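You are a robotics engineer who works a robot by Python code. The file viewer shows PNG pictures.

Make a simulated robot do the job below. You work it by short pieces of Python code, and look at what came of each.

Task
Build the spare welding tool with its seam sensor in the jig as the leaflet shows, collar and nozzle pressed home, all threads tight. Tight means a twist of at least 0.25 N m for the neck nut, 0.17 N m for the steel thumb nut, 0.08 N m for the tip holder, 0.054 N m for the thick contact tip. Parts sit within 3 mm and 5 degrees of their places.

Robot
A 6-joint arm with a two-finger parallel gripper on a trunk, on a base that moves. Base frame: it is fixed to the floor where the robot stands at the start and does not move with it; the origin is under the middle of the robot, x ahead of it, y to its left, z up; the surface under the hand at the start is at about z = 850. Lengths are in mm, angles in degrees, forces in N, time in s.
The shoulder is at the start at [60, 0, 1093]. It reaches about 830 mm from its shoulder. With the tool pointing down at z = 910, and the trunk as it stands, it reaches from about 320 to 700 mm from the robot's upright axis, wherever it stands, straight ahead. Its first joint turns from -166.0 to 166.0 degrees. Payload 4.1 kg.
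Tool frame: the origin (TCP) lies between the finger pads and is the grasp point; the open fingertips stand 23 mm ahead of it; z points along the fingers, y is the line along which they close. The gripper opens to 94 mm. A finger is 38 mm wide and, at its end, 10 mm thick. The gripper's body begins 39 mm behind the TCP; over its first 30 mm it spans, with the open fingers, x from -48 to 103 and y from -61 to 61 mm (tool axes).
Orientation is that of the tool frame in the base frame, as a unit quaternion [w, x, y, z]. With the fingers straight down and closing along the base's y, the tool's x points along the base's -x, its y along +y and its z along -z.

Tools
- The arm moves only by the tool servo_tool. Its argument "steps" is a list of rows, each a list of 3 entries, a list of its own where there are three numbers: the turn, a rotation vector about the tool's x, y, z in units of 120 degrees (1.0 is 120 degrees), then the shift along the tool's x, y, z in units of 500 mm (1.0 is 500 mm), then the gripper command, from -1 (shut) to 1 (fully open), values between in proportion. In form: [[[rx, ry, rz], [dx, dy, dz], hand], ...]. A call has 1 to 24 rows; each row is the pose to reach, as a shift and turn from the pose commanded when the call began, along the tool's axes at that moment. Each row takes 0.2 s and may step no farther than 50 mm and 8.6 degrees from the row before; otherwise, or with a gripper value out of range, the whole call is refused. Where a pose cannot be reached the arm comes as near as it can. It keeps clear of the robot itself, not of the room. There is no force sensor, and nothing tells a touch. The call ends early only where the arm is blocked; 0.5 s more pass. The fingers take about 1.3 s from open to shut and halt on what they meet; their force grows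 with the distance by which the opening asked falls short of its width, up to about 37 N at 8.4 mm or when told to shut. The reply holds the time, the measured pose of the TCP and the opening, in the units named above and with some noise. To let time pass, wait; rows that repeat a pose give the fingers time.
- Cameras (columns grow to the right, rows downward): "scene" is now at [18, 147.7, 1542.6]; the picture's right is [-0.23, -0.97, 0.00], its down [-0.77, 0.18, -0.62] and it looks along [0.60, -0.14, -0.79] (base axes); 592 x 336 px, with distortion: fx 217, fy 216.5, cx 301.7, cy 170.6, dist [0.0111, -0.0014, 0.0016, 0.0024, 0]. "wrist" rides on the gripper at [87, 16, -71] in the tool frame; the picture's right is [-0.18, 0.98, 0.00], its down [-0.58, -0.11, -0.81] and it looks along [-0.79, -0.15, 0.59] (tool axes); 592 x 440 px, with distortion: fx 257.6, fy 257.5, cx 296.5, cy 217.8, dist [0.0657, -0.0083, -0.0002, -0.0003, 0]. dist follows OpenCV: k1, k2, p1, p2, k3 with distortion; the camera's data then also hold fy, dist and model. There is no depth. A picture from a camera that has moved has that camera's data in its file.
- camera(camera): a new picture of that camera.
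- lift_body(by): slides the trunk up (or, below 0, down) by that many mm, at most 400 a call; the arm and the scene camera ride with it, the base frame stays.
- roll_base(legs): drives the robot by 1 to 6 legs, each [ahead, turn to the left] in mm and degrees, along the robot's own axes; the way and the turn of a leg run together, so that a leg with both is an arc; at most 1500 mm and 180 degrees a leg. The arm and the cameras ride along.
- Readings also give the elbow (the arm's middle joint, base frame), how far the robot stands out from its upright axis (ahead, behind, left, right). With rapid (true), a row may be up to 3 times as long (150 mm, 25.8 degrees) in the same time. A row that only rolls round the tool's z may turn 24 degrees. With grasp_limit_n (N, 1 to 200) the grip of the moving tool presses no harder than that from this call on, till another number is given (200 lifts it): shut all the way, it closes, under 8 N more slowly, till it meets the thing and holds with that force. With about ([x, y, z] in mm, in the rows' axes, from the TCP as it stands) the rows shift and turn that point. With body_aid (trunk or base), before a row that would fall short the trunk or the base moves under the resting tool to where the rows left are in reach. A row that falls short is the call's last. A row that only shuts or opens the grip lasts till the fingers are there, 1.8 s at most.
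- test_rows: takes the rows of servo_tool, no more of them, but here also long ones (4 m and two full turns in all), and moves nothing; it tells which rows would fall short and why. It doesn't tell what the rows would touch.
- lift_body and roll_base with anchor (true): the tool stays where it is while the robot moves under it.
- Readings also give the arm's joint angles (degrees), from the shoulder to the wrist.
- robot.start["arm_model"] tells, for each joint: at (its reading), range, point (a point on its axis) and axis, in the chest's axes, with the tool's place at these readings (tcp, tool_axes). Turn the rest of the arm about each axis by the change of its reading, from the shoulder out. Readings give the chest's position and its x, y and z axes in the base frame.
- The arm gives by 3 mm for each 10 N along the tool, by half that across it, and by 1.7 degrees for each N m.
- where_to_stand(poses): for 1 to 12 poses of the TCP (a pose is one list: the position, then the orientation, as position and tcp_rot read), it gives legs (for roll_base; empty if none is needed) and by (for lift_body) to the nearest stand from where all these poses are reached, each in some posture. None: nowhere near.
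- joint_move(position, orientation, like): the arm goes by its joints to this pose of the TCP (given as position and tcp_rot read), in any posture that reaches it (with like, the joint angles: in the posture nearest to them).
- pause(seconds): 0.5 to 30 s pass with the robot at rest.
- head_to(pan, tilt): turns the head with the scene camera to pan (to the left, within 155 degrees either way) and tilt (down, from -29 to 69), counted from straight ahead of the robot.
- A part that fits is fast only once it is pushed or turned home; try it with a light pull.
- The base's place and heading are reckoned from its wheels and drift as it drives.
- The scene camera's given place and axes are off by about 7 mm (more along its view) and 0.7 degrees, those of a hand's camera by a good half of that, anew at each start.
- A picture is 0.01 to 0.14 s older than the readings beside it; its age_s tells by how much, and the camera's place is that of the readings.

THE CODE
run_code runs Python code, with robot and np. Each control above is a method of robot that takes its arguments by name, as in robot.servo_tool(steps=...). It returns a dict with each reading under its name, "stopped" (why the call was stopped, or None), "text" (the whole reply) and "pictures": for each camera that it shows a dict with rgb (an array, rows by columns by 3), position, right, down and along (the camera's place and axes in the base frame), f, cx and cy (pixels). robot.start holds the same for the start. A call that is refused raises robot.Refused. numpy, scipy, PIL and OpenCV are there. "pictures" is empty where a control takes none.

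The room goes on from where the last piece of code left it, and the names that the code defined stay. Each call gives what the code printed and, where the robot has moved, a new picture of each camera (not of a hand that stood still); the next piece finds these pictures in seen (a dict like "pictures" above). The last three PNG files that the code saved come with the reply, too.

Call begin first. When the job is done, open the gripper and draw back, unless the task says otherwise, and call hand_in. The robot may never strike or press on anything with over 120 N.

Request:
begin()

```text
The code runs in /workdir/runs/start0.
t: 0.0
position: [411.5, -122.0, 1154.6]
tcp_rot: [0.0, 0.0, 1.0, 0.0]
width: 93.7
joint angles: [19.2, 0.9, 0.0, 107.6, 0.0, 71.5, -19.2]
elbow: [95.8, -14.3, 1405.8]
trunk travel left (down, up): [-523.0, 67.0]
robot x, y, heading: [-1.7, -0.2, -0.3]
stands out: [459.0, 255.0, 275.0, 268.0]
chest position: [0.8, -0.4, 1094.1]
chest axes: [[1.0, 0.0, 0.0], [0.0, 1.0, 0.0], [0.0, 0.0, 1.0]]
head pan, tilt: [-13.6, 51.9]
at 0 s; pictures: scene, wrist
```

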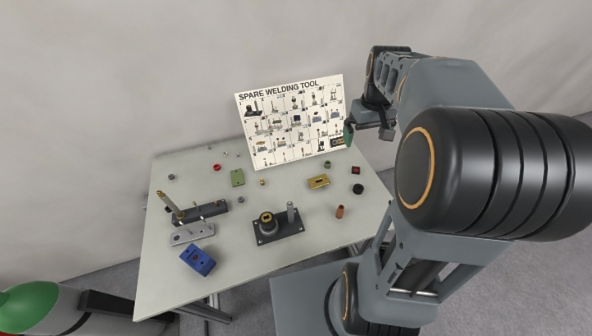

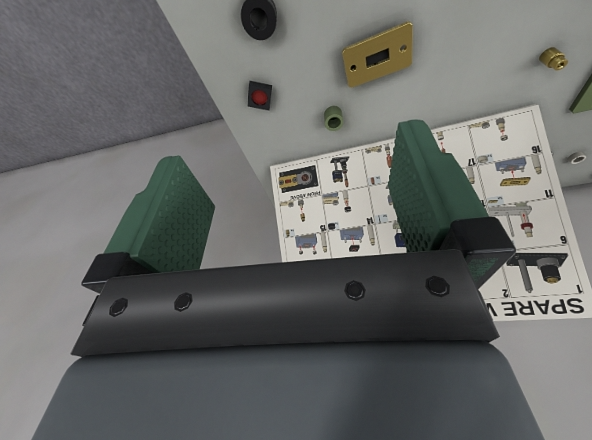

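```python
import numpy as np, cv2, json
from PIL import Image
s=robot.start
for k,v in s.items():
    if k!='pictures': print(k, v)
for c,p in s['pictures'].items():
    print(c,{k:(v if k!='rgb' else v.shape) for k,v in p.items()})
def save(rgb,name,scale=1,box=None):
    im=Image.fromarray(np.asarray(rgb).astype(np.uint8))
    if box: im=im.crop(box)
    if scale!=1: im=im.resize((int(im.width*scale),int(im.height*scale)),Image.LANCZOS)
    im.save(name)
save(s['pictures']['scene']['rgb'],'a.png',4,(130,60,410,320))
import time
```

```text
stopped None
text t: 0.0
position: [411.5, -122.0, 1154.6]
tcp_rot: [0.0, 0.0, 1.0, 0.0]
width: 93.7
joint angles: [19.2, 0.9, 0.0, 107.6, 0.0, 71.5, -19.2]
elbow: [95.8, -14.3, 1405.8]
trunk travel left (down, up): [-523.0, 67.0]
robot x, y, heading: [-1.7, -0.2, -0.3]
stands out: [459.0, 255.0, 275.0, 268.0]
chest position: [0.8, -0.4, 1094.1]
chest axes: [[1.0, 0.0, 0.0], [0.0, 1.0, 0.0], [0.0, 0.0, 1.0]]
head pan, tilt: [-13.6, 51.9]
t 0.0
position [411.5, -122.0, 1154.6]
tcp_rot [0.0, 0.0, 1.0, 0.0]
width 93.7
joint angles [19.2, 0.9, 0.0, 107.6, 0.0, 71.5, -19.2]
elbow [95.8, -14.3, 1405.8]
trunk travel left (down, up) [-523.0, 67.0]
robot x, y, heading [-1.7, -0.2, -0.3]
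stands out [459.0, 255.0, 275.0, 268.0]
chest position [0.8, -0.4, 1094.1]
chest axes [[1.0, 0.0, 0.0], [0.0, 1.0, 0.0], [0.0, 0.0, 1.0]]
head pan, tilt [-13.6, 51.9]
arm_model {'at': [19.18, 0.9, 0.0, 107.61, 0.0, 71.49, -19.18], 'range': [[-164.0, 164.0], [-84.0, 118.0], [0.0, 0.0], [2.0, 147.0], [-164.0, 164.0], [-115.0, 115.0], [-172.0, 172.0]], 'point': [[60.0, 0.0, -160.8], [60.0, 0.0, 0.1], [61.4, -0.5, 93.7], [98.9, -13.6, 311.6], [206.3, -50.9, 311.8], [411.4, -122.3, 239.1], [411.4, -122.3, 169.1]], 'axis': [[0.0, 0.0, -1.0], [0.3286, 0.9445, 0.0], [0.0, 0.0, 0.0], [0.3286, 0.9445, 0.0], [0.8956, -0.3116, -0.3174], [0.3286, 0.9445, 0.0], [0.0, 0.0, -1.0]], 'slides': [False, False, False, False, False, False, False], 'tcp': [411.4, -122.3, 62.1], 'tool_axes': [[-1.0, 0.0, 0.0], [0.0, 1.0, 0.0], [0.0, 0.0, -1.0]]}
scene {'position': array([  18. ,  147.7, 1542.6]), 'right': array([-0.2344, -0.9722,  0.    ]), 'down': array([-0.765 ,  0.1844, -0.617 ]), 'along': array([ 0.5998, -0.1446, -0.7869]), 'f': 217.0, 'cx': 301.7, 'cy': 170.6, 'fy': 216.5, 'dist': array([ 0.0111, -0.0014,  0.0016,  0.0024,  0.    ]), 'model': 'radial', 'age_s': 0.041, 'rgb': (336, 592, 3)}
wrist {'position': array([ 325.1, -105.8, 1225.8]), 'right': array([ 1.840e-01,  9.829e-01, -9.000e-04]), 'down': array([ 0.5819, -0.1082,  0.806 ]), 'along': array([ 0.7922, -0.1489, -0.5919]), 'f': 257.6, 'cx': 296.5, 'cy': 217.8, 'fy': 257.5, 'dist': array([ 0.0657, -0.0083, -0.0002, -0.0003,  0.    ]), 'model': 'radial', 'age_s': 0.025, 'rgb': (440, 592, 3)}
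at 0 s; pictures: a.png
```

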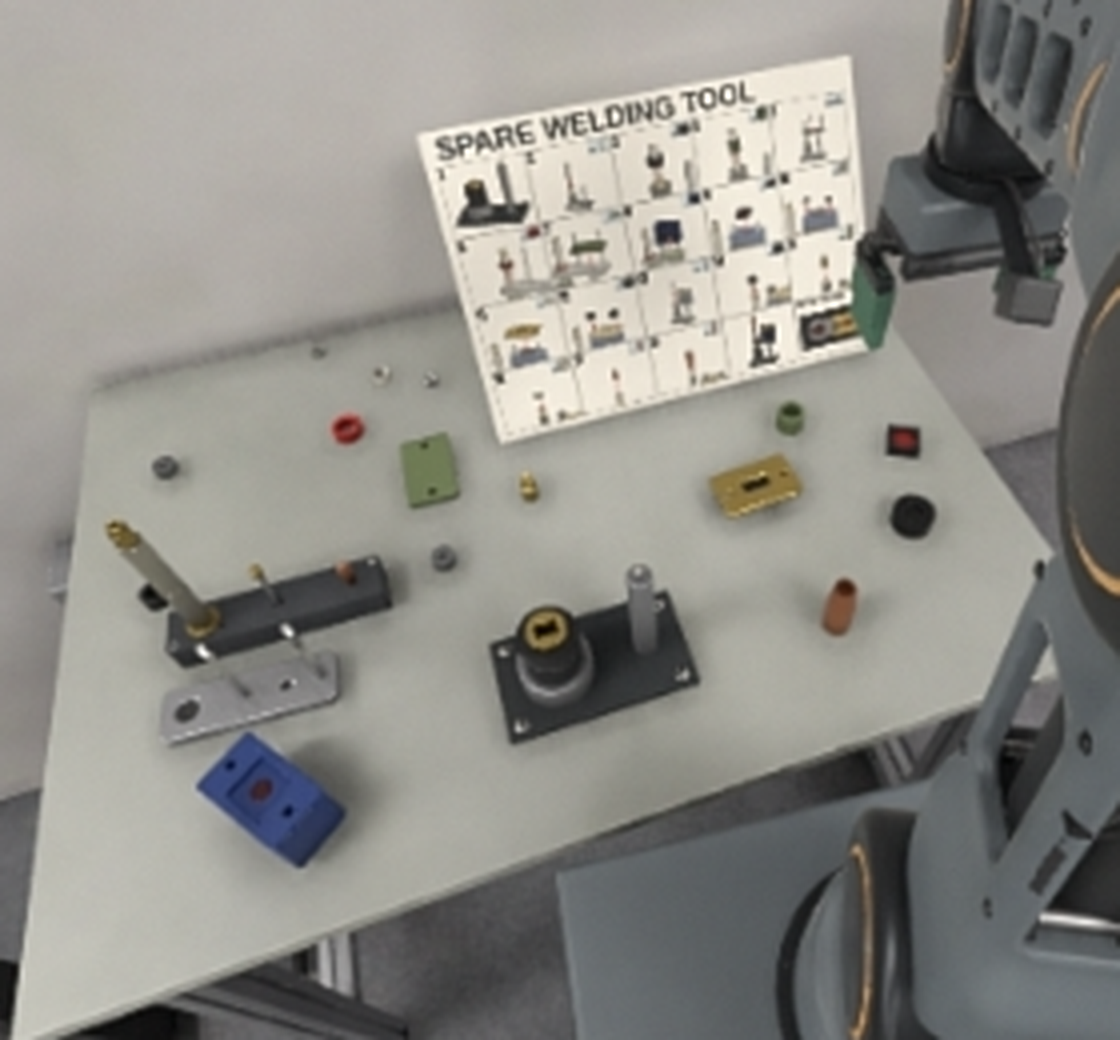

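```python
lib = r'''
import numpy as np, cv2, json, time
from PIL import Image, ImageDraw
from scipy.spatial.transform import Rotation as Rot, Slerp
np.set_printoptions(precision=2,suppress=True,linewidth=160)
def q2R(q): return Rot.from_quat([q[1],q[2],q[3],q[0]]).as_matrix()
def R2q(R):
    q=Rot.from_matrix(R).as_quat(); return [float(q[3]),float(q[0]),float(q[1]),float(q[2])]
def Rz(a): return Rot.from_euler('z',a,degrees=True).as_matrix()
def Ry(a): return Rot.from_euler('y',a,degrees=True).as_matrix()
def Rx(a): return Rot.from_euler('x',a,degrees=True).as_matrix()
DOWN=np.array([[-1,0,0],[0,1,0],[0,0,-1.]])
def ori(yaw=0,pitch=0,roll=0):
    # pitch>0: fingers tilt forward (camera looks more level); yaw about base z
    return Rz(yaw)@Ry(-pitch)@Rx(roll)@DOWN
def Kof(p): return np.array([[p['f'],0,p['cx']],[0,p['fy'],p['cy']],[0,0,1.]])
def Rcam(p):
    M=np.stack([p['right'],p['down'],p['along']],1); u,s,vt=np.linalg.svd(M); return u@vt
def ray(p,uv):
    n=cv2.undistortPointsIter(np.array([[uv]],float),Kof(p),np.array(p['dist'],float),None,None,(3,50,1e-9))[0,0]
    d=Rcam(p)@np.array([n[0],n[1],1.]); return np.array(p['position'],float),d/np.linalg.norm(d)
def onz(p,uv,z):
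    o,d=ray(p,uv); return o+d*(z-o[2])/d[2]
def proj(p,X):
    X=np.asarray(X,float); sh=X.shape[:-1]; X=X.reshape(-1,3)
    c=(X-np.array(p['position']))@Rcam(p)
    x=c[:,0]/c[:,2]; y=c[:,1]/c[:,2]; k1,k2,p1,p2,k3=p['dist']; r2=x*x+y*y
    rad=1+k1*r2+k2*r2*r2+k3*r2**3
    xd=x*rad+2*p1*x*y+p2*(r2+2*x*x); yd=y*rad+p1*(r2+2*y*y)+2*p2*x*y
    return np.stack([p['f']*xd+p['cx'],p['fy']*yd+p['cy']],1).reshape(sh+(2,))
def tri(obs):
    A=np.zeros((3,3));b=np.zeros(3)
    for p,uv in obs:
        o,d=ray(p,uv); M=np.eye(3)-np.outer(d,d); A+=M; b+=M@o
    X=np.linalg.solve(A,b)
    return X,[float(np.linalg.norm(proj(p,X)-np.array(uv))) for p,uv in obs]
def save(rgb,name,scale=1,box=None):
    if isinstance(rgb,dict): rgb=rgb['rgb']
    im=Image.fromarray(np.clip(np.asarray(rgb),0,255).astype(np.uint8))
    if box: im=im.crop(box)
    if scale!=1: im=im.resize((int(im.width*scale),int(im.height*scale)),Image.LANCZOS)
    im.save(name)
'''
open('lib0.py','w').write(lib); exec(lib)
sc=robot.start['pictures']['scene']
def f4(u,v): return (130+u/4-0.5,60+v/4-0.5)
pts={'leafBL':(500,442,850),'leafBR':(875,350,850),'jigBL':(512,742,850),'jigBR':(698,685,850),'jigTL':(490,645,858),'jigTR':(668,592,858),'blue':(270,790,880),'bracket':(250,700,855),'rack':(280,610,865),'greenplate':(430,470,855),'red':(347,428,855),'nut1':(165,467,855),'nut2':(443,558,855),'brass':(528,487,858),'goldplate':(755,485,855),'greentube':(790,418,858),'filter':(903,440,855),'blacknut':(912,515,858),'nozzle':(835,625,850),'w1':(318,351,852),'w2':(380,375,852),'w3':(431,379,852),'black':(152,597,855),'tFL':(10,1040,850),'tBL':(92,392,850),'tFR':(1050,560,850)}
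for k,(u,v,z) in pts.items(): print(k,onz(sc,f4(u,v),z))
wr=robot.start['pictures']['wrist']
print(tri([(sc,f4(500,442)),(wr,(539,105))]))
print(tri([(sc,f4(418,132)),(wr,(592,318))]))
print(onz(wr,(270,167),850),onz(wr,(539,105),850))
```

```text
leafBL [594.04 206.39 850.  ]
leafBR [ 627.17 -211.1   850.  ]
jigBL [285.31 228.6  850.  ]
jigBR [296.58  72.8  850.  ]
jigTL [368.96 236.63 858.  ]
jigTR [382.72  78.73 858.  ]
blue [280.52 402.69 880.  ]
bracket [368.32 432.3  855.  ]
rack [440.81 408.74 865.  ]
greenplate [570.81 276.64 855.  ]
red [645.11 356.27 855.  ]
nut1 [636.34 530.59 855.  ]
nut2 [466.5  270.54 855.  ]
brass [525.36 185.13 858.  ]
goldplate [478.29 -29.34 855.  ]
greentube [549.06 -87.12 858.  ]
filter [ 497.1  -189.97  855.  ]
blacknut [ 408.62 -162.17  858.  ]
nozzle [321.74 -56.21 850.  ]
w1 [768.7  388.67 852.  ]
w2 [715.62 322.75 852.  ]
w3 [696.7 269.5 852. ]
black [487.14 523.13 855.  ]
tFL [168.28 570.73 850.  ]
tBL [764.78 621.61 850.  ]
tFR [ 338.02 -268.83  850.  ]
(array([609.52, 207.84, 843.9 ]), [1.9380982604178794, 5.727210958341622])
(array([ 762.78,  216.37, 1109.12]), [2.4687063186222624, 6.414524432043809])
[ 655.13 -220.18  850.  ] [614.91 207.53 850.  ]
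at 0 s; pictures: none, as the robot has not moved
```

```python
lib1 = r'''
class S: pass
def grip_cmd(w): return float(np.clip(w/94*2-1,-1,1))
def upd(r):
    S.r=r; S.mp=np.array(r['position'],float); S.mR=q2R(r['tcp_rot']); S.w=r['width']; S.j=r['joint angles']
    S.log.append((r['t'],S.mp.copy(),S.mR.copy(),S.p.copy(),S.R.copy(),S.w))
    return r
def resync(): S.p=S.mp.copy(); S.R=S.mR.copy()
def err(): return S.mp-S.p, np.degrees(Rot.from_matrix(S.mR@S.R.T).as_rotvec())
def st(tag=''):
    e,er=err(); print(tag,'t',S.r['t'],'cmd',S.p,'meas',S.mp,'e',e,'eR',er,'w',S.w,'j',S.j)
def mkrows(poses):
    rows=[]
    for p,R,g in poses:
        rv=np.degrees(Rot.from_matrix(S.R.T@R).as_rotvec())/120
        d=S.R.T@(np.asarray(p,float)-S.p)/500
        rows.append([[float(x) for x in rv],[float(x) for x in d],float(g)])
    return rows
def send(poses,**kw):
    out=None
    while poses:
        n=0
        for p,R,g in poses[:24]:
            if np.degrees(Rot.from_matrix(S.R.T@R).magnitude())>119 or np.abs(S.R.T@(np.asarray(p)-S.p)).max()>495: break
            n+=1
        ch,poses=poses[:n],poses[n:]
        r=robot.servo_tool(steps=mkrows(ch),**kw)
        S.p=np.array(ch[-1][0],float); S.R=np.array(ch[-1][1]); S.g=ch[-1][2]
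        upd(r); out=r
        if r['stopped']:
            print('STOPPED:',r['stopped']); st(); resync(); raise RuntimeError('stopped: '+str(r['stopped']))
    return out
def interp(p0,R0,p1,R1,g,v=40,w=8):
    p0=np.asarray(p0,float);p1=np.asarray(p1,float)
    rv=Rot.from_matrix(R0.T@R1).as_rotvec()
    n=int(max(1,np.ceil(np.linalg.norm(p1-p0)/v-1e-9),np.ceil(np.degrees(np.linalg.norm(rv))/w-1e-9)))
    return [(p0+(p1-p0)*k/n,R0@Rot.from_rotvec(rv*k/n).as_matrix(),g) for k in range(1,n+1)]
def move(p=None,R=None,v=40,w=8,g=None,hold=0,**kw):
    p=S.p if p is None else np.asarray(p,float); R=S.R if R is None else R; g=S.g if g is None else g
    ps=interp(S.p,S.R,p,R,g,v,w); ps+=[ps[-1]]*hold
    return send(ps,**kw)
def rel(d,**kw): return move(S.p+np.asarray(d,float),**kw)
def grip(wd,n=1,**kw): return send([(S.p,S.R,grip_cmd(wd))]*n,**kw)
def test(p,R):
    rv=np.degrees(Rot.from_matrix(S.R.T@R).as_rotvec())/120; d=S.R.T@(np.asarray(p,float)-S.p)/500
    return robot.test_rows(steps=[[[float(x) for x in rv],[float(x) for x in d],S.g]])['text']
def snap(cam='wrist',n=1):
    ps=[robot.camera(camera=cam)['pictures'][cam] for _ in range(n)]
    p=dict(ps[-1])
    p['rgb']=np.mean([np.asarray(q['rgb'],np.float32) for q in ps],0)
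    for k in ('position','right','down','along'): p[k]=np.mean([q[k] for q in ps],0)
    p['cp']=S.p.copy();p['cR']=S.R.copy()
    return p
'''
open('lib1.py','w').write(lib1); exec(lib1)
S.log=[]; S.p=np.array(robot.start['position']); S.R=q2R(robot.start['tcp_rot']); S.g=1.0
for i in range(4):
    r=robot.pause(seconds=0.5); upd(r); st()
t0=time.time(); r=robot.camera(camera='wrist'); print(r['text'],time.time()-t0)
for i in range(4):
    p=robot.camera(camera='wrist')['pictures']['wrist']; print(p['position'],p['along']*100,p['right']*100)
print(test([540,0,1090],ori(0,10)))
```

```text
t 0.5 cmd [ 411.5 -122.  1154.6] meas [ 411.5 -122.  1154.7] e [0.  0.  0.1] eR [0. 0. 0.] w 93.7 j [19.2, 0.9, 0.0, 107.6, 0.0, 71.5, -19.2]
 t 1.0 cmd [ 411.5 -122.  1154.6] meas [ 411.5 -122.  1154.7] e [0.  0.  0.1] eR [0. 0. 0.] w 93.7 j [19.2, 0.9, 0.0, 107.6, 0.0, 71.5, -19.2]
 t 1.5 cmd [ 411.5 -122.  1154.6] meas [ 411.5 -122.  1154.6] e [0. 0. 0.] eR [0. 0. 0.] w 93.7 j [19.2, 0.9, 0.0, 107.6, 0.0, 71.5, -19.2]
 t 2.0 cmd [ 411.5 -122.  1154.6] meas [ 411.5 -122.  1154.7] e [0.  0.  0.1] eR [0. 0. 0.] w 93.7 j [19.2, 0.9, 0.0, 107.6, 0.0, 71.5, -19.2]
taken 1.2177863121032715
[ 325.1 -105.8 1225.8] [ 79.23 -14.89 -59.18] [18.39 98.29 -0.09]
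[ 325.1 -105.8 1225.8] [ 79.23 -14.89 -59.18] [18.39 98.29 -0.09]
[ 325.1 -105.8 1225.8] [ 79.23 -14.89 -59.18] [18.39 98.29 -0.09]
[ 325.1 -105.8 1225.8] [ 79.23 -14.89 -59.18] [18.39 98.29 -0.09]
every row is in reach
at 2 s; pictures: scene, wrist
```

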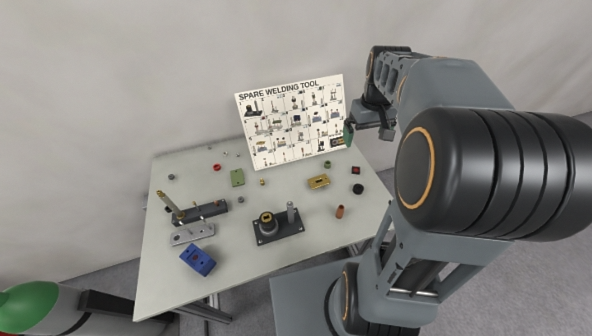

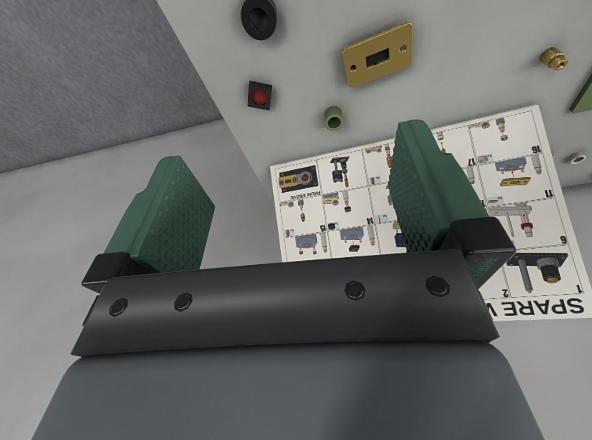

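```python
CAMT=np.array([87,16,-71.])
R=ori(0,35)
p=np.array([455,16,1090])-R@CAMT
print(p,test(p,R))
move(p,R); st()
L0=snap()
save(np.rot90(L0['rgb'],2),'a.png',2.5)
```

```text
[ 566.99    0.   1081.74] every row is in reach
 t 3.7 cmd [ 566.99    0.   1081.74] meas [ 565.9   -1.4 1082.6] e [-1.09 -1.4   0.86] eR [0.04 0.09 0.25] w 93.7 j [0.1, 13.2, 0.0, 111.3, 0.6, 20.6, -0.8]
at 4 s; pictures: scene, wrist, a.png
```

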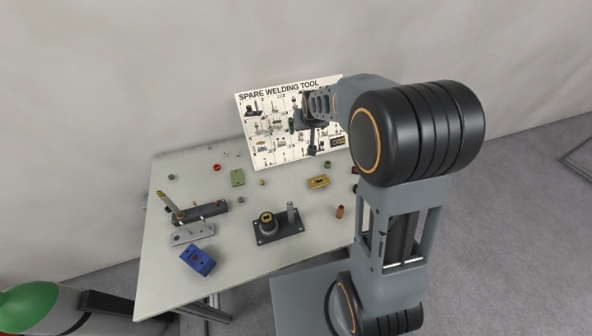

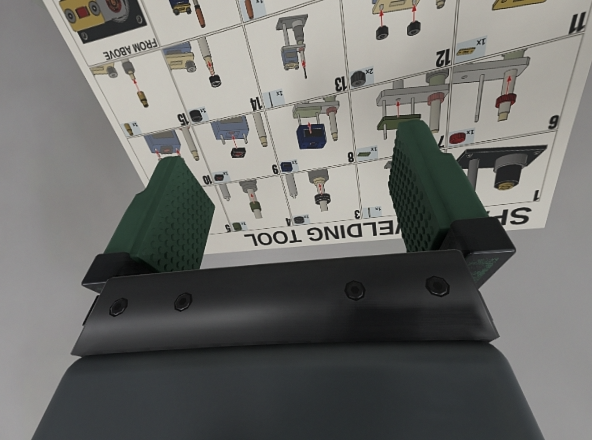

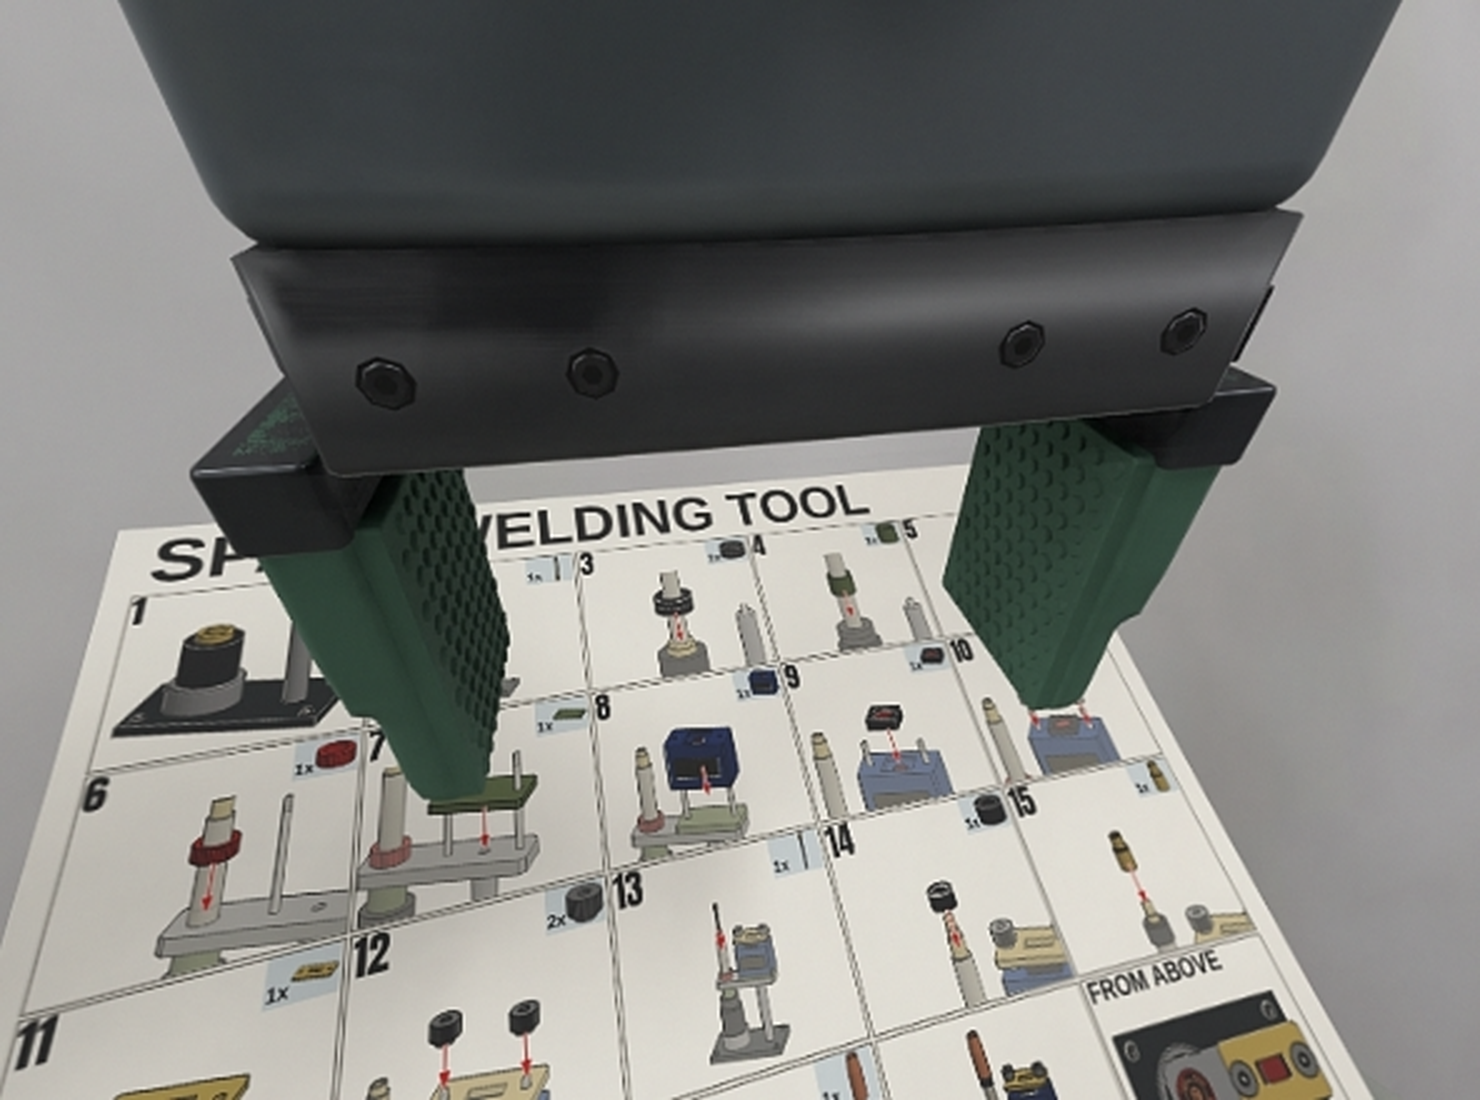

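```python
R=ori(0,20)
move(np.array([460,110,1090])-R@CAMT,R); L1=snap(); st()
move(np.array([460,-40,1090])-R@CAMT,R); L2=snap(); st()
sift=cv2.SIFT_create(contrastThreshold=0.02)
def feats(p,mask=None):
    g=cv2.cvtColor(p['rgb'].astype(np.uint8),cv2.COLOR_RGB2GRAY)
    g=cv2.resize(g,None,fx=2,fy=2,interpolation=cv2.INTER_CUBIC)
    k,d=sift.detectAndCompute(g,None); return np.array([[(a.pt[0]+0.5)/2-0.5,(a.pt[1]+0.5)/2-0.5] for a in k]),d
def match(p,q,thr=0.75):
    a,da=feats(p);b,db=feats(q)
    m=cv2.BFMatcher().knnMatch(da,db,k=2)
    return [(a[x.queryIdx],b[x.trainIdx]) for x,y in m if x.distance<thr*y.distance and np.linalg.norm(a[x.queryIdx]-b[x.trainIdx])>3]
P=[]
for p,q in ((L0,L1),(L0,L2),(L1,L2)):
    for a,b in match(p,q):
        X,e=tri([(p,a),(q,b)])
        if max(e)<2 and 560<X[0]<820 and X[2]>860: P.append(X)
P=np.array(P); print(len(P))
idx=np.ones(len(P),bool)
for it in range(6):
    c=P[idx].mean(0); n=np.linalg.svd(P[idx]-c)[2][2]; d=(P-c)@n; idx=np.abs(d)<max(2.5*d[idx].std(),1)
n=n*np.sign(n[2]); print(c,n*100,d[idx].std(),idx.sum())
LC,LN=c,n
save(np.rot90(L1['rgb'],2),'a.png',2.5,(0,160,592,440));save(np.rot90(L2['rgb'],2),'b.png',2.5,(0,160,592,440))
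```

```text
t 4.7 cmd [ 566.04   94.   1053.04] meas [ 565.5   94.8 1054.9] e [-0.54  0.8   1.86] eR [-0.36 -0.04  0.05] w 93.7 j [-12.0, 22.0, 0.0, 100.1, -7.1, 38.6, 16.7]
 t 5.9 cmd [ 566.04  -56.   1053.04] meas [ 566.4  -56.3 1052.8] e [ 0.36 -0.3  -0.24] eR [-0.11 -0.28 -0.02] w 93.7 j [7.3, 21.0, 0.0, 101.6, 4.1, 37.4, -10.2]
775
[685.21 -51.39 947.92] [-86.61  -8.03  49.33] 5.362790042598029 737
at 6 s; pictures: scene, wrist, a.png, b.png
```

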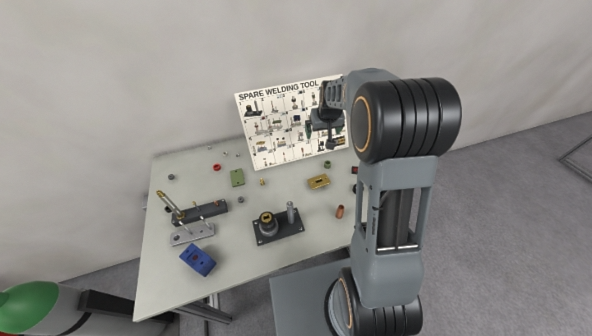

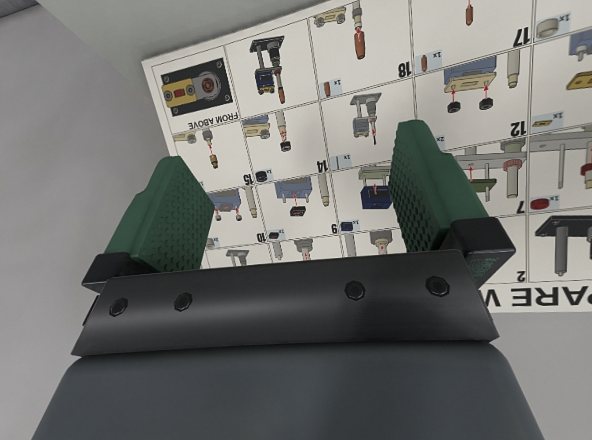

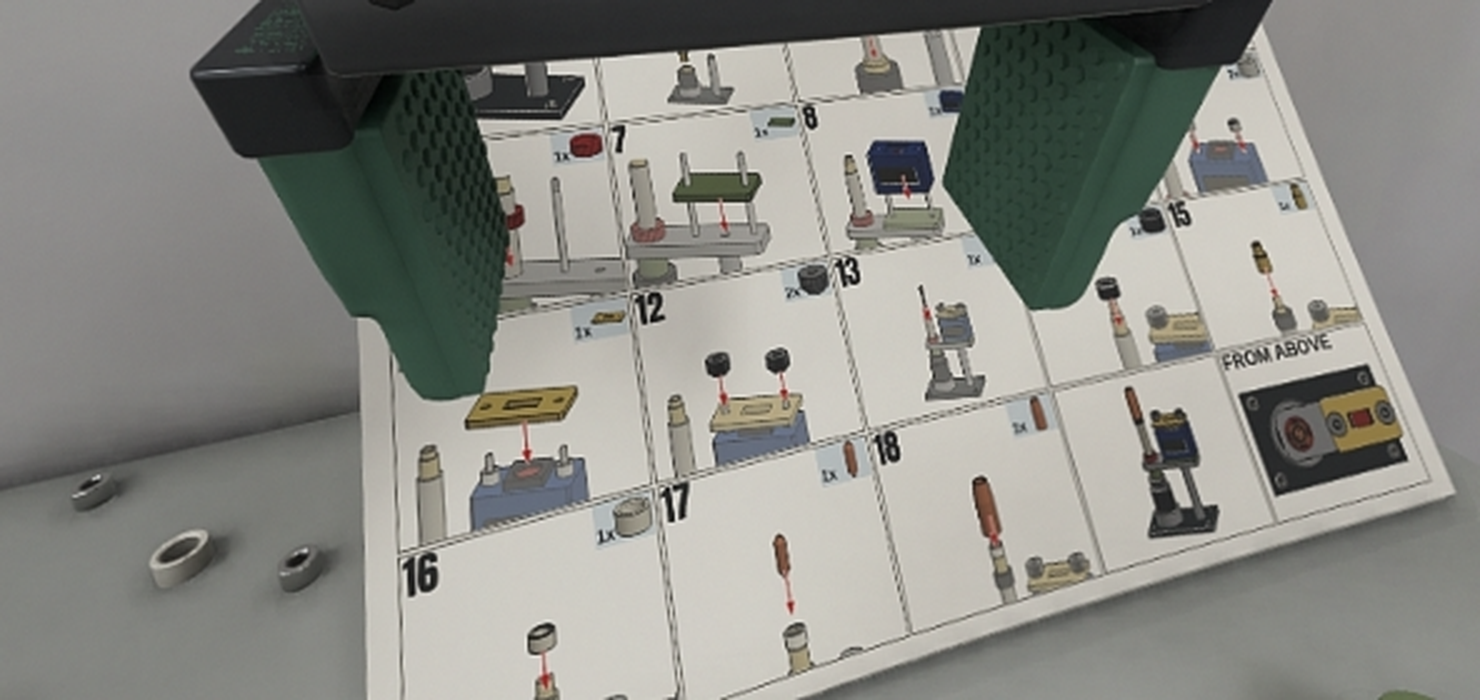

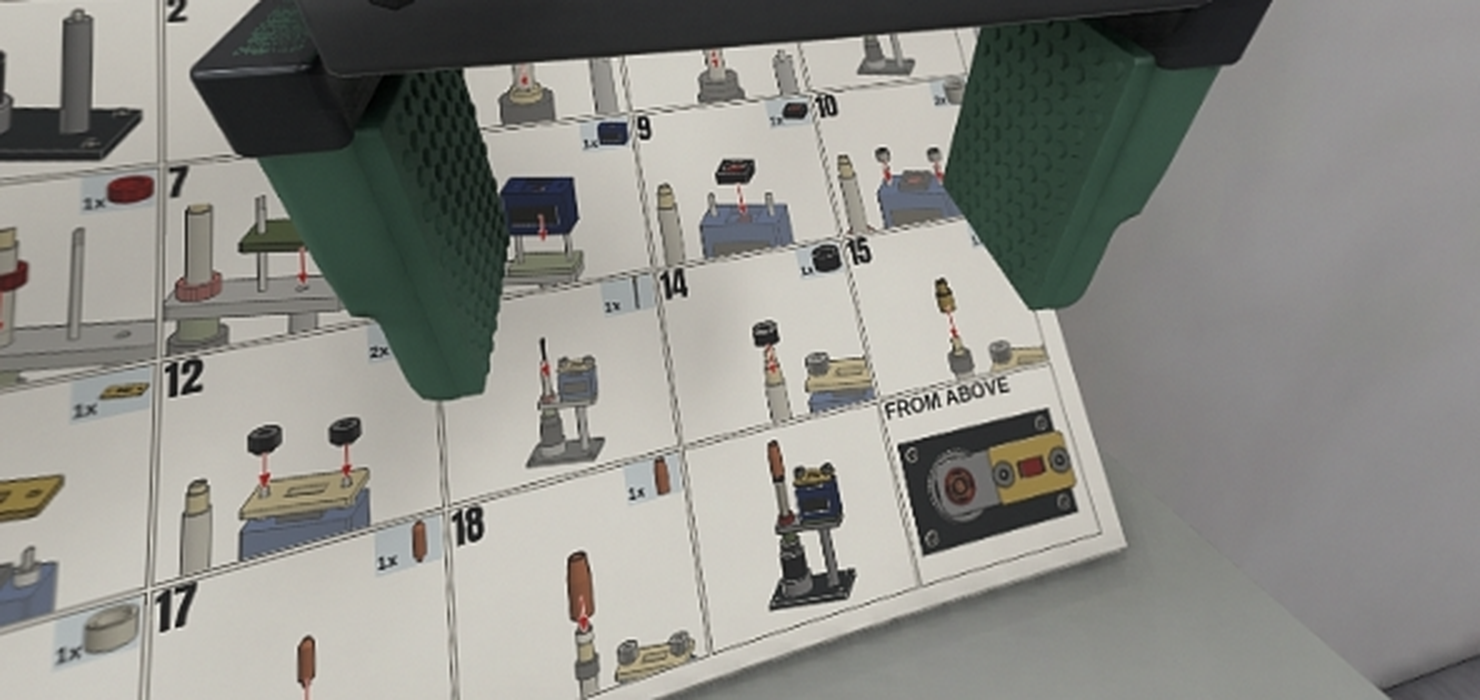

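```python
E1=np.cross([0,0,1],LN);E1/=np.linalg.norm(E1);E2=np.cross(LN,E1)
def onplane(p,uv):
    o,d=ray(p,uv); X=o+d*((LC-o)@LN)/(d@LN); return np.array([(X-LC)@E1,(X-LC)@E2]),X
print(onplane(L0,(543.8,227)),onplane(L2,(591-1125/2.5,439-160-545/2.5)),onplane(L1,(591-398/2.5,439-160-552/2.5)),onplane(L2,(591-1100/2.5,439-160-533/2.5)),onplane(L0,(591-132/2.5,439-598/2.5)))
HANDPTS=np.array([[x,y,z] for x in(-19,19) for y in(-60,60) for z in (23,)]+[[x,y,z] for x in(-48,103) for y in(-61,61) for z in (-39,-69)]+[[120,16,-71],[120,16,-100]],float)
def clear(p,R):
    W=p+HANDPTS@R.T; return ((W-LC)@LN).min(),W[:,2].min()
def viewpose(X,pitch,yaw,dist,uv=(296,120)):
    R=ori(yaw,pitch)
    Rc=np.stack([[-0.184,0.9829,0.0009],[-0.5819,-0.1082,-0.806],[-0.7922,-0.1489,0.5919]],1)
    d=R@Rc@np.array([(uv[0]-296.5)/257.6,(uv[1]-217.8)/257.5,1]); d/=np.linalg.norm(d)
    return X-d*dist-R@CAMT,R
for b,pitch in ((115,50),(50,45),(-15,35),(-78,20)):
    for a in (-220,-60,110):
        X=LC+a*E1+b*E2
        for dist in range(130,260,3):
            p,R=viewpose(X,pitch,5,dist)
            c=clear(p,R)
            if c[0]>28 and c[1]>905: break
        print(b,a,dist,p,c,test(p,R))
```

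```text
(array([-263.18,  196.24]), array([ 757.3 ,  219.61, 1118.61])) (array([ 161.57, -107.06]), array([ 647.55, -217.15,  854.79])) (array([-251.14,  -36.75]), array([643.96, 197.01, 915.95])) (array([ 152.33, -100.78]), array([ 649.78, -207.66,  860.25])) (array([-253.49,  164.6 ]), array([ 742.65,  208.52, 1091.09]))
115 -220 154 [ 680.01  169.09 1089.1 ] (np.float64(30.106359212774585), np.float64(1035.2703212113133)) every row is in reach
115 -60 154 [ 694.79    9.77 1089.1 ] (np.float64(30.106359212774557), np.float64(1035.2703212113133)) every row is in reach
115 110 154 [ 710.49 -159.5  1089.1 ] (np.float64(30.106359212774535), np.float64(1035.2703212113133)) every row is in reach
50 -220 157 [ 648.88  166.51 1036.68] (np.float64(30.24403758663477), np.float64(991.4224715196755)) every row is in reach
50 -60 157 [ 663.66    7.19 1036.68] (np.float64(30.24403758663474), np.float64(991.4224715196755)) every row is in reach
50 110 157 [ 679.37 -162.08 1036.68] (np.float64(30.24403758663472), np.float64(991.4224715196755)) every row is in reach
-15 -220 163 [619.86 164.42 988.81] (np.float64(30.234534477172165), np.float64(959.0704179815245)) every row is in reach
-15 -60 163 [634.64   5.1  988.81] (np.float64(30.23453447717213), np.float64(959.0704179815245)) every row is in reach
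-15 110 163 [ 650.34 -164.17  988.81] (np.float64(30.234534477172115), np.float64(959.0704179815245)) every row is in reach
-78 -220 172 [596.95 163.17 947.4 ] (np.float64(28.848335671857413), np.float64(919.2856340520664)) every row is in reach
-78 -60 172 [611.73   3.86 947.4 ] (np.float64(28.84833567185739), np.float64(919.2856340520664)) every row is in reach
-78 110 172 [ 627.43 -165.41  947.4 ] (np.float64(28.84833567185737), np.float64(919.2856340520664)) every row is in reach
at 6 s; pictures: scene, wrist
```

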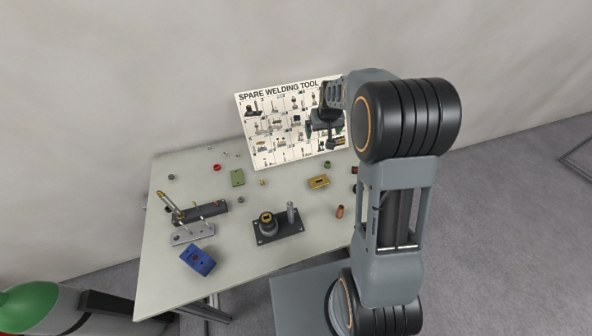

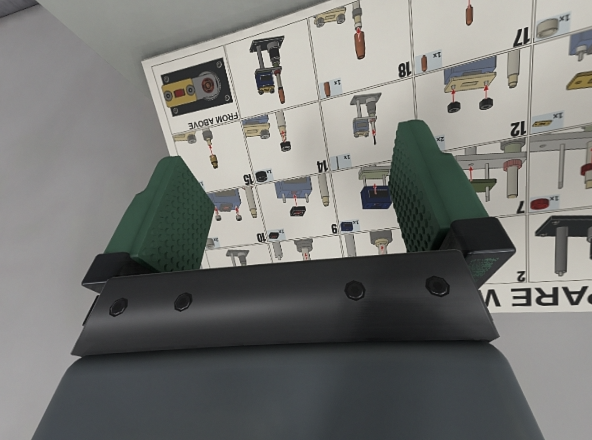

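```python
CA=[-212,-131,-50,31,112]; CB=[131,65,-1,-68]; PIT=[52,48,38,22]
LV={}
def rect(p,a,b,w=90,h=76,s=6):
    A,B=np.meshgrid(a+(np.arange(w*s)/s-w/2),b-(np.arange(h*s)/s-h/2))
    X=LC+A[...,None]*E1+B[...,None]*E2
    uv=proj(p,X).astype(np.float32)
    return cv2.remap(p['rgb'].astype(np.float32),uv[...,0],uv[...,1],cv2.INTER_LANCZOS4)*1.15
def shoot(i,js):
    for j in js:
        X=LC+CA[j]*E1+CB[i]*E2
        for dist in range(130,260,2):
            p,R=viewpose(X,PIT[i],5,dist,(296,105))
            c=clear(p,R)
            if c[0]>28 and c[1]>915: break
        move(p,R,v=30); LV[i,j]=snap(n=2)
move(S.p+LN*10)
shoot(0,[4,3,2,1,0]); shoot(1,[0,1,2,3,4]); st()
def sheet(keys,name):
    ims=[rect(LV[k],CA[k[1]],CB[k[0]]) for k in keys]
    while len(ims)%3: ims.append(ims[0]*0)
    save(np.vstack([np.hstack(ims[i:i+3]) for i in range(0,len(ims),3)]),name)
sheet([(0,j) for j in range(5)],'a.png'); sheet([(1,j) for j in range(5)],'b.png')
```

```text
t 17.6 cmd [ 690.95 -164.75 1054.08] meas [ 690.5 -164.9 1055. ] e [-0.45 -0.15  0.92] eR [ 0.18 -0.2  -0.03] w 93.7 j [19.5, 38.4, 0.0, 82.7, 54.9, 22.4, -69.6]
at 18 s; pictures: scene, wrist, a.png, b.png
```

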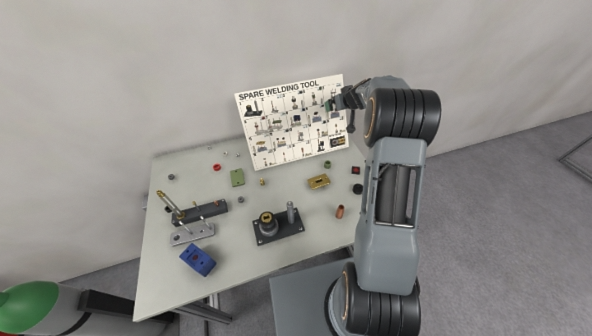

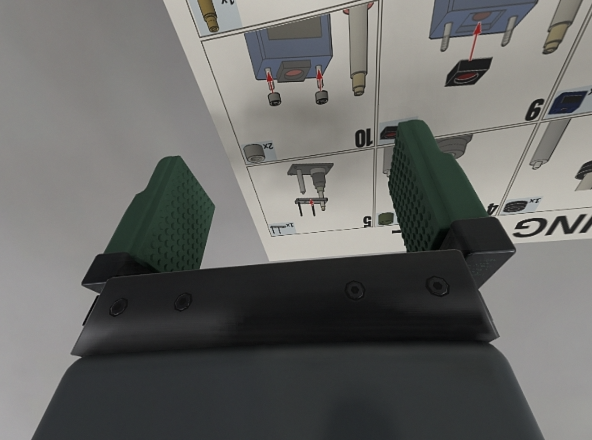

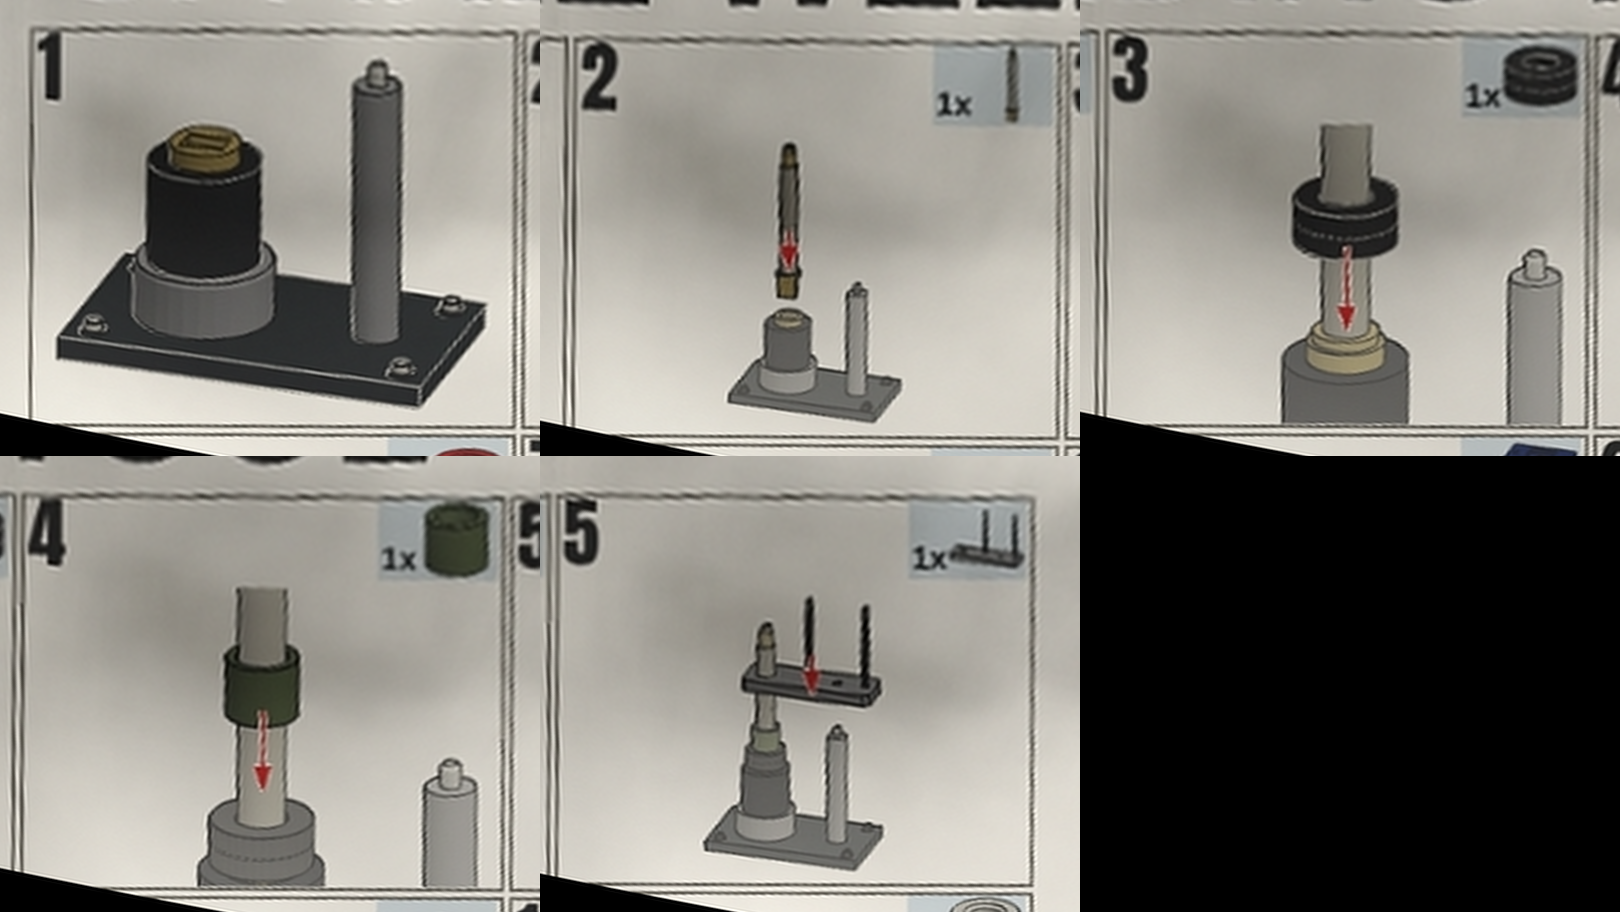

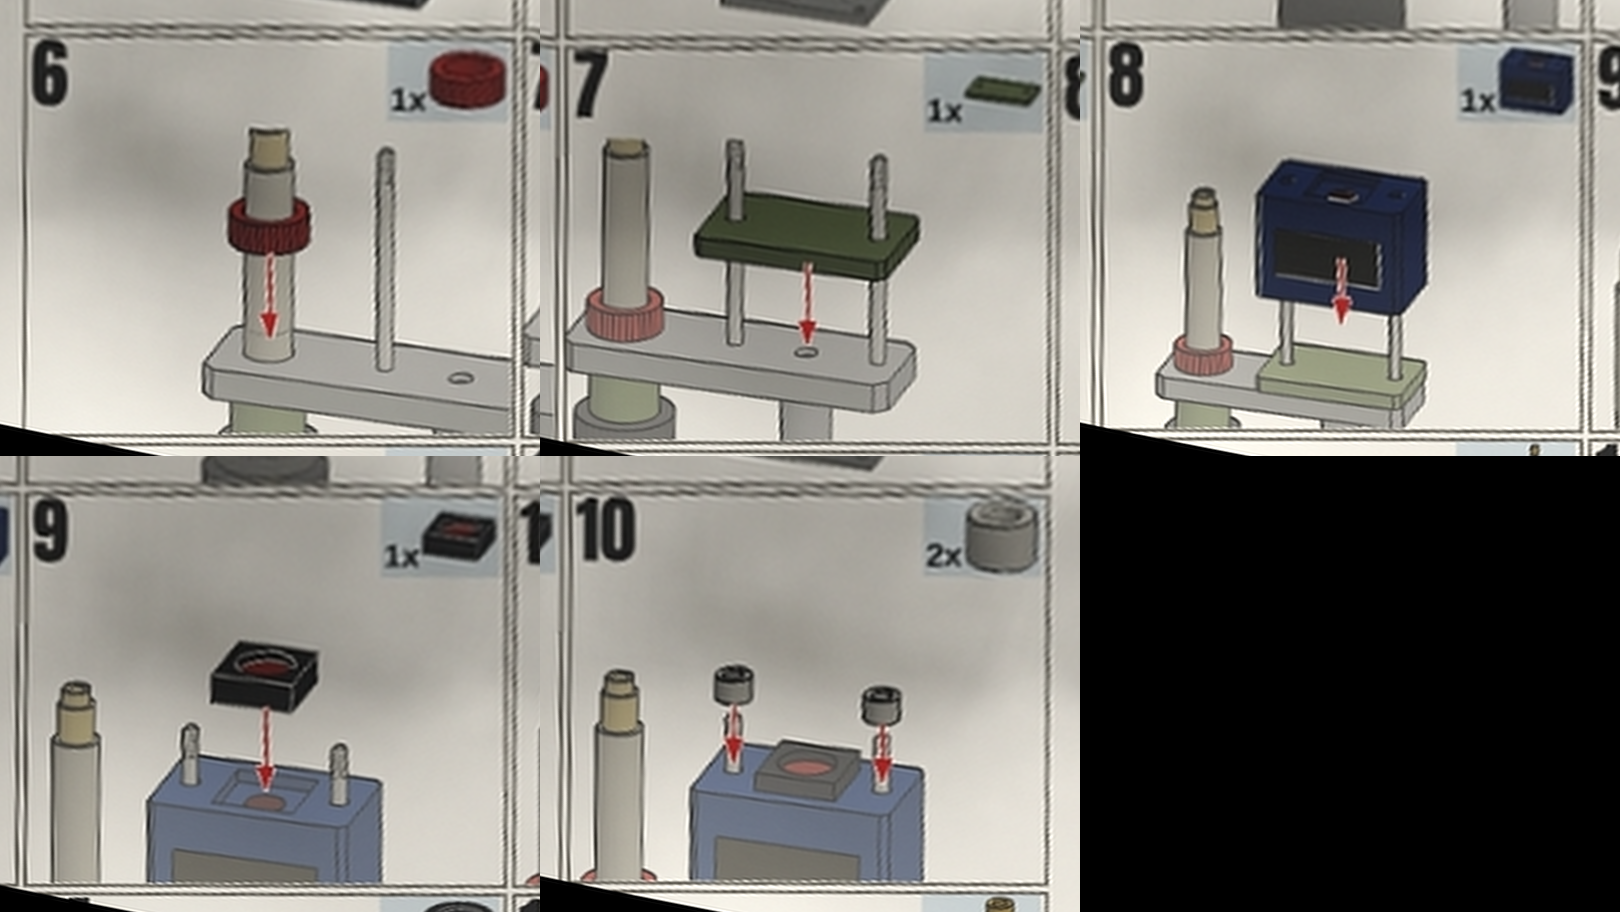

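```python
move(S.p+LN*10)
shoot(2,[4,3,2,1,0]); move(S.p+LN*10); shoot(3,[0,1,2,3,4]); st()
sheet([(2,j) for j in range(5)],'a.png'); sheet([(3,j) for j in range(5)],'b.png')
```

```text
t 28.9 cmd [ 635.3  -168.06  961.87] meas [ 635.6 -169.   960.5] e [ 0.3  -0.94 -1.37] eR [ 0.07 -0.03  0.03] w 93.7 j [18.9, 44.2, 0.0, 81.4, 15.2, 35.1, -34.9]
at 29 s; pictures: scene, wrist, a.png, b.png
```

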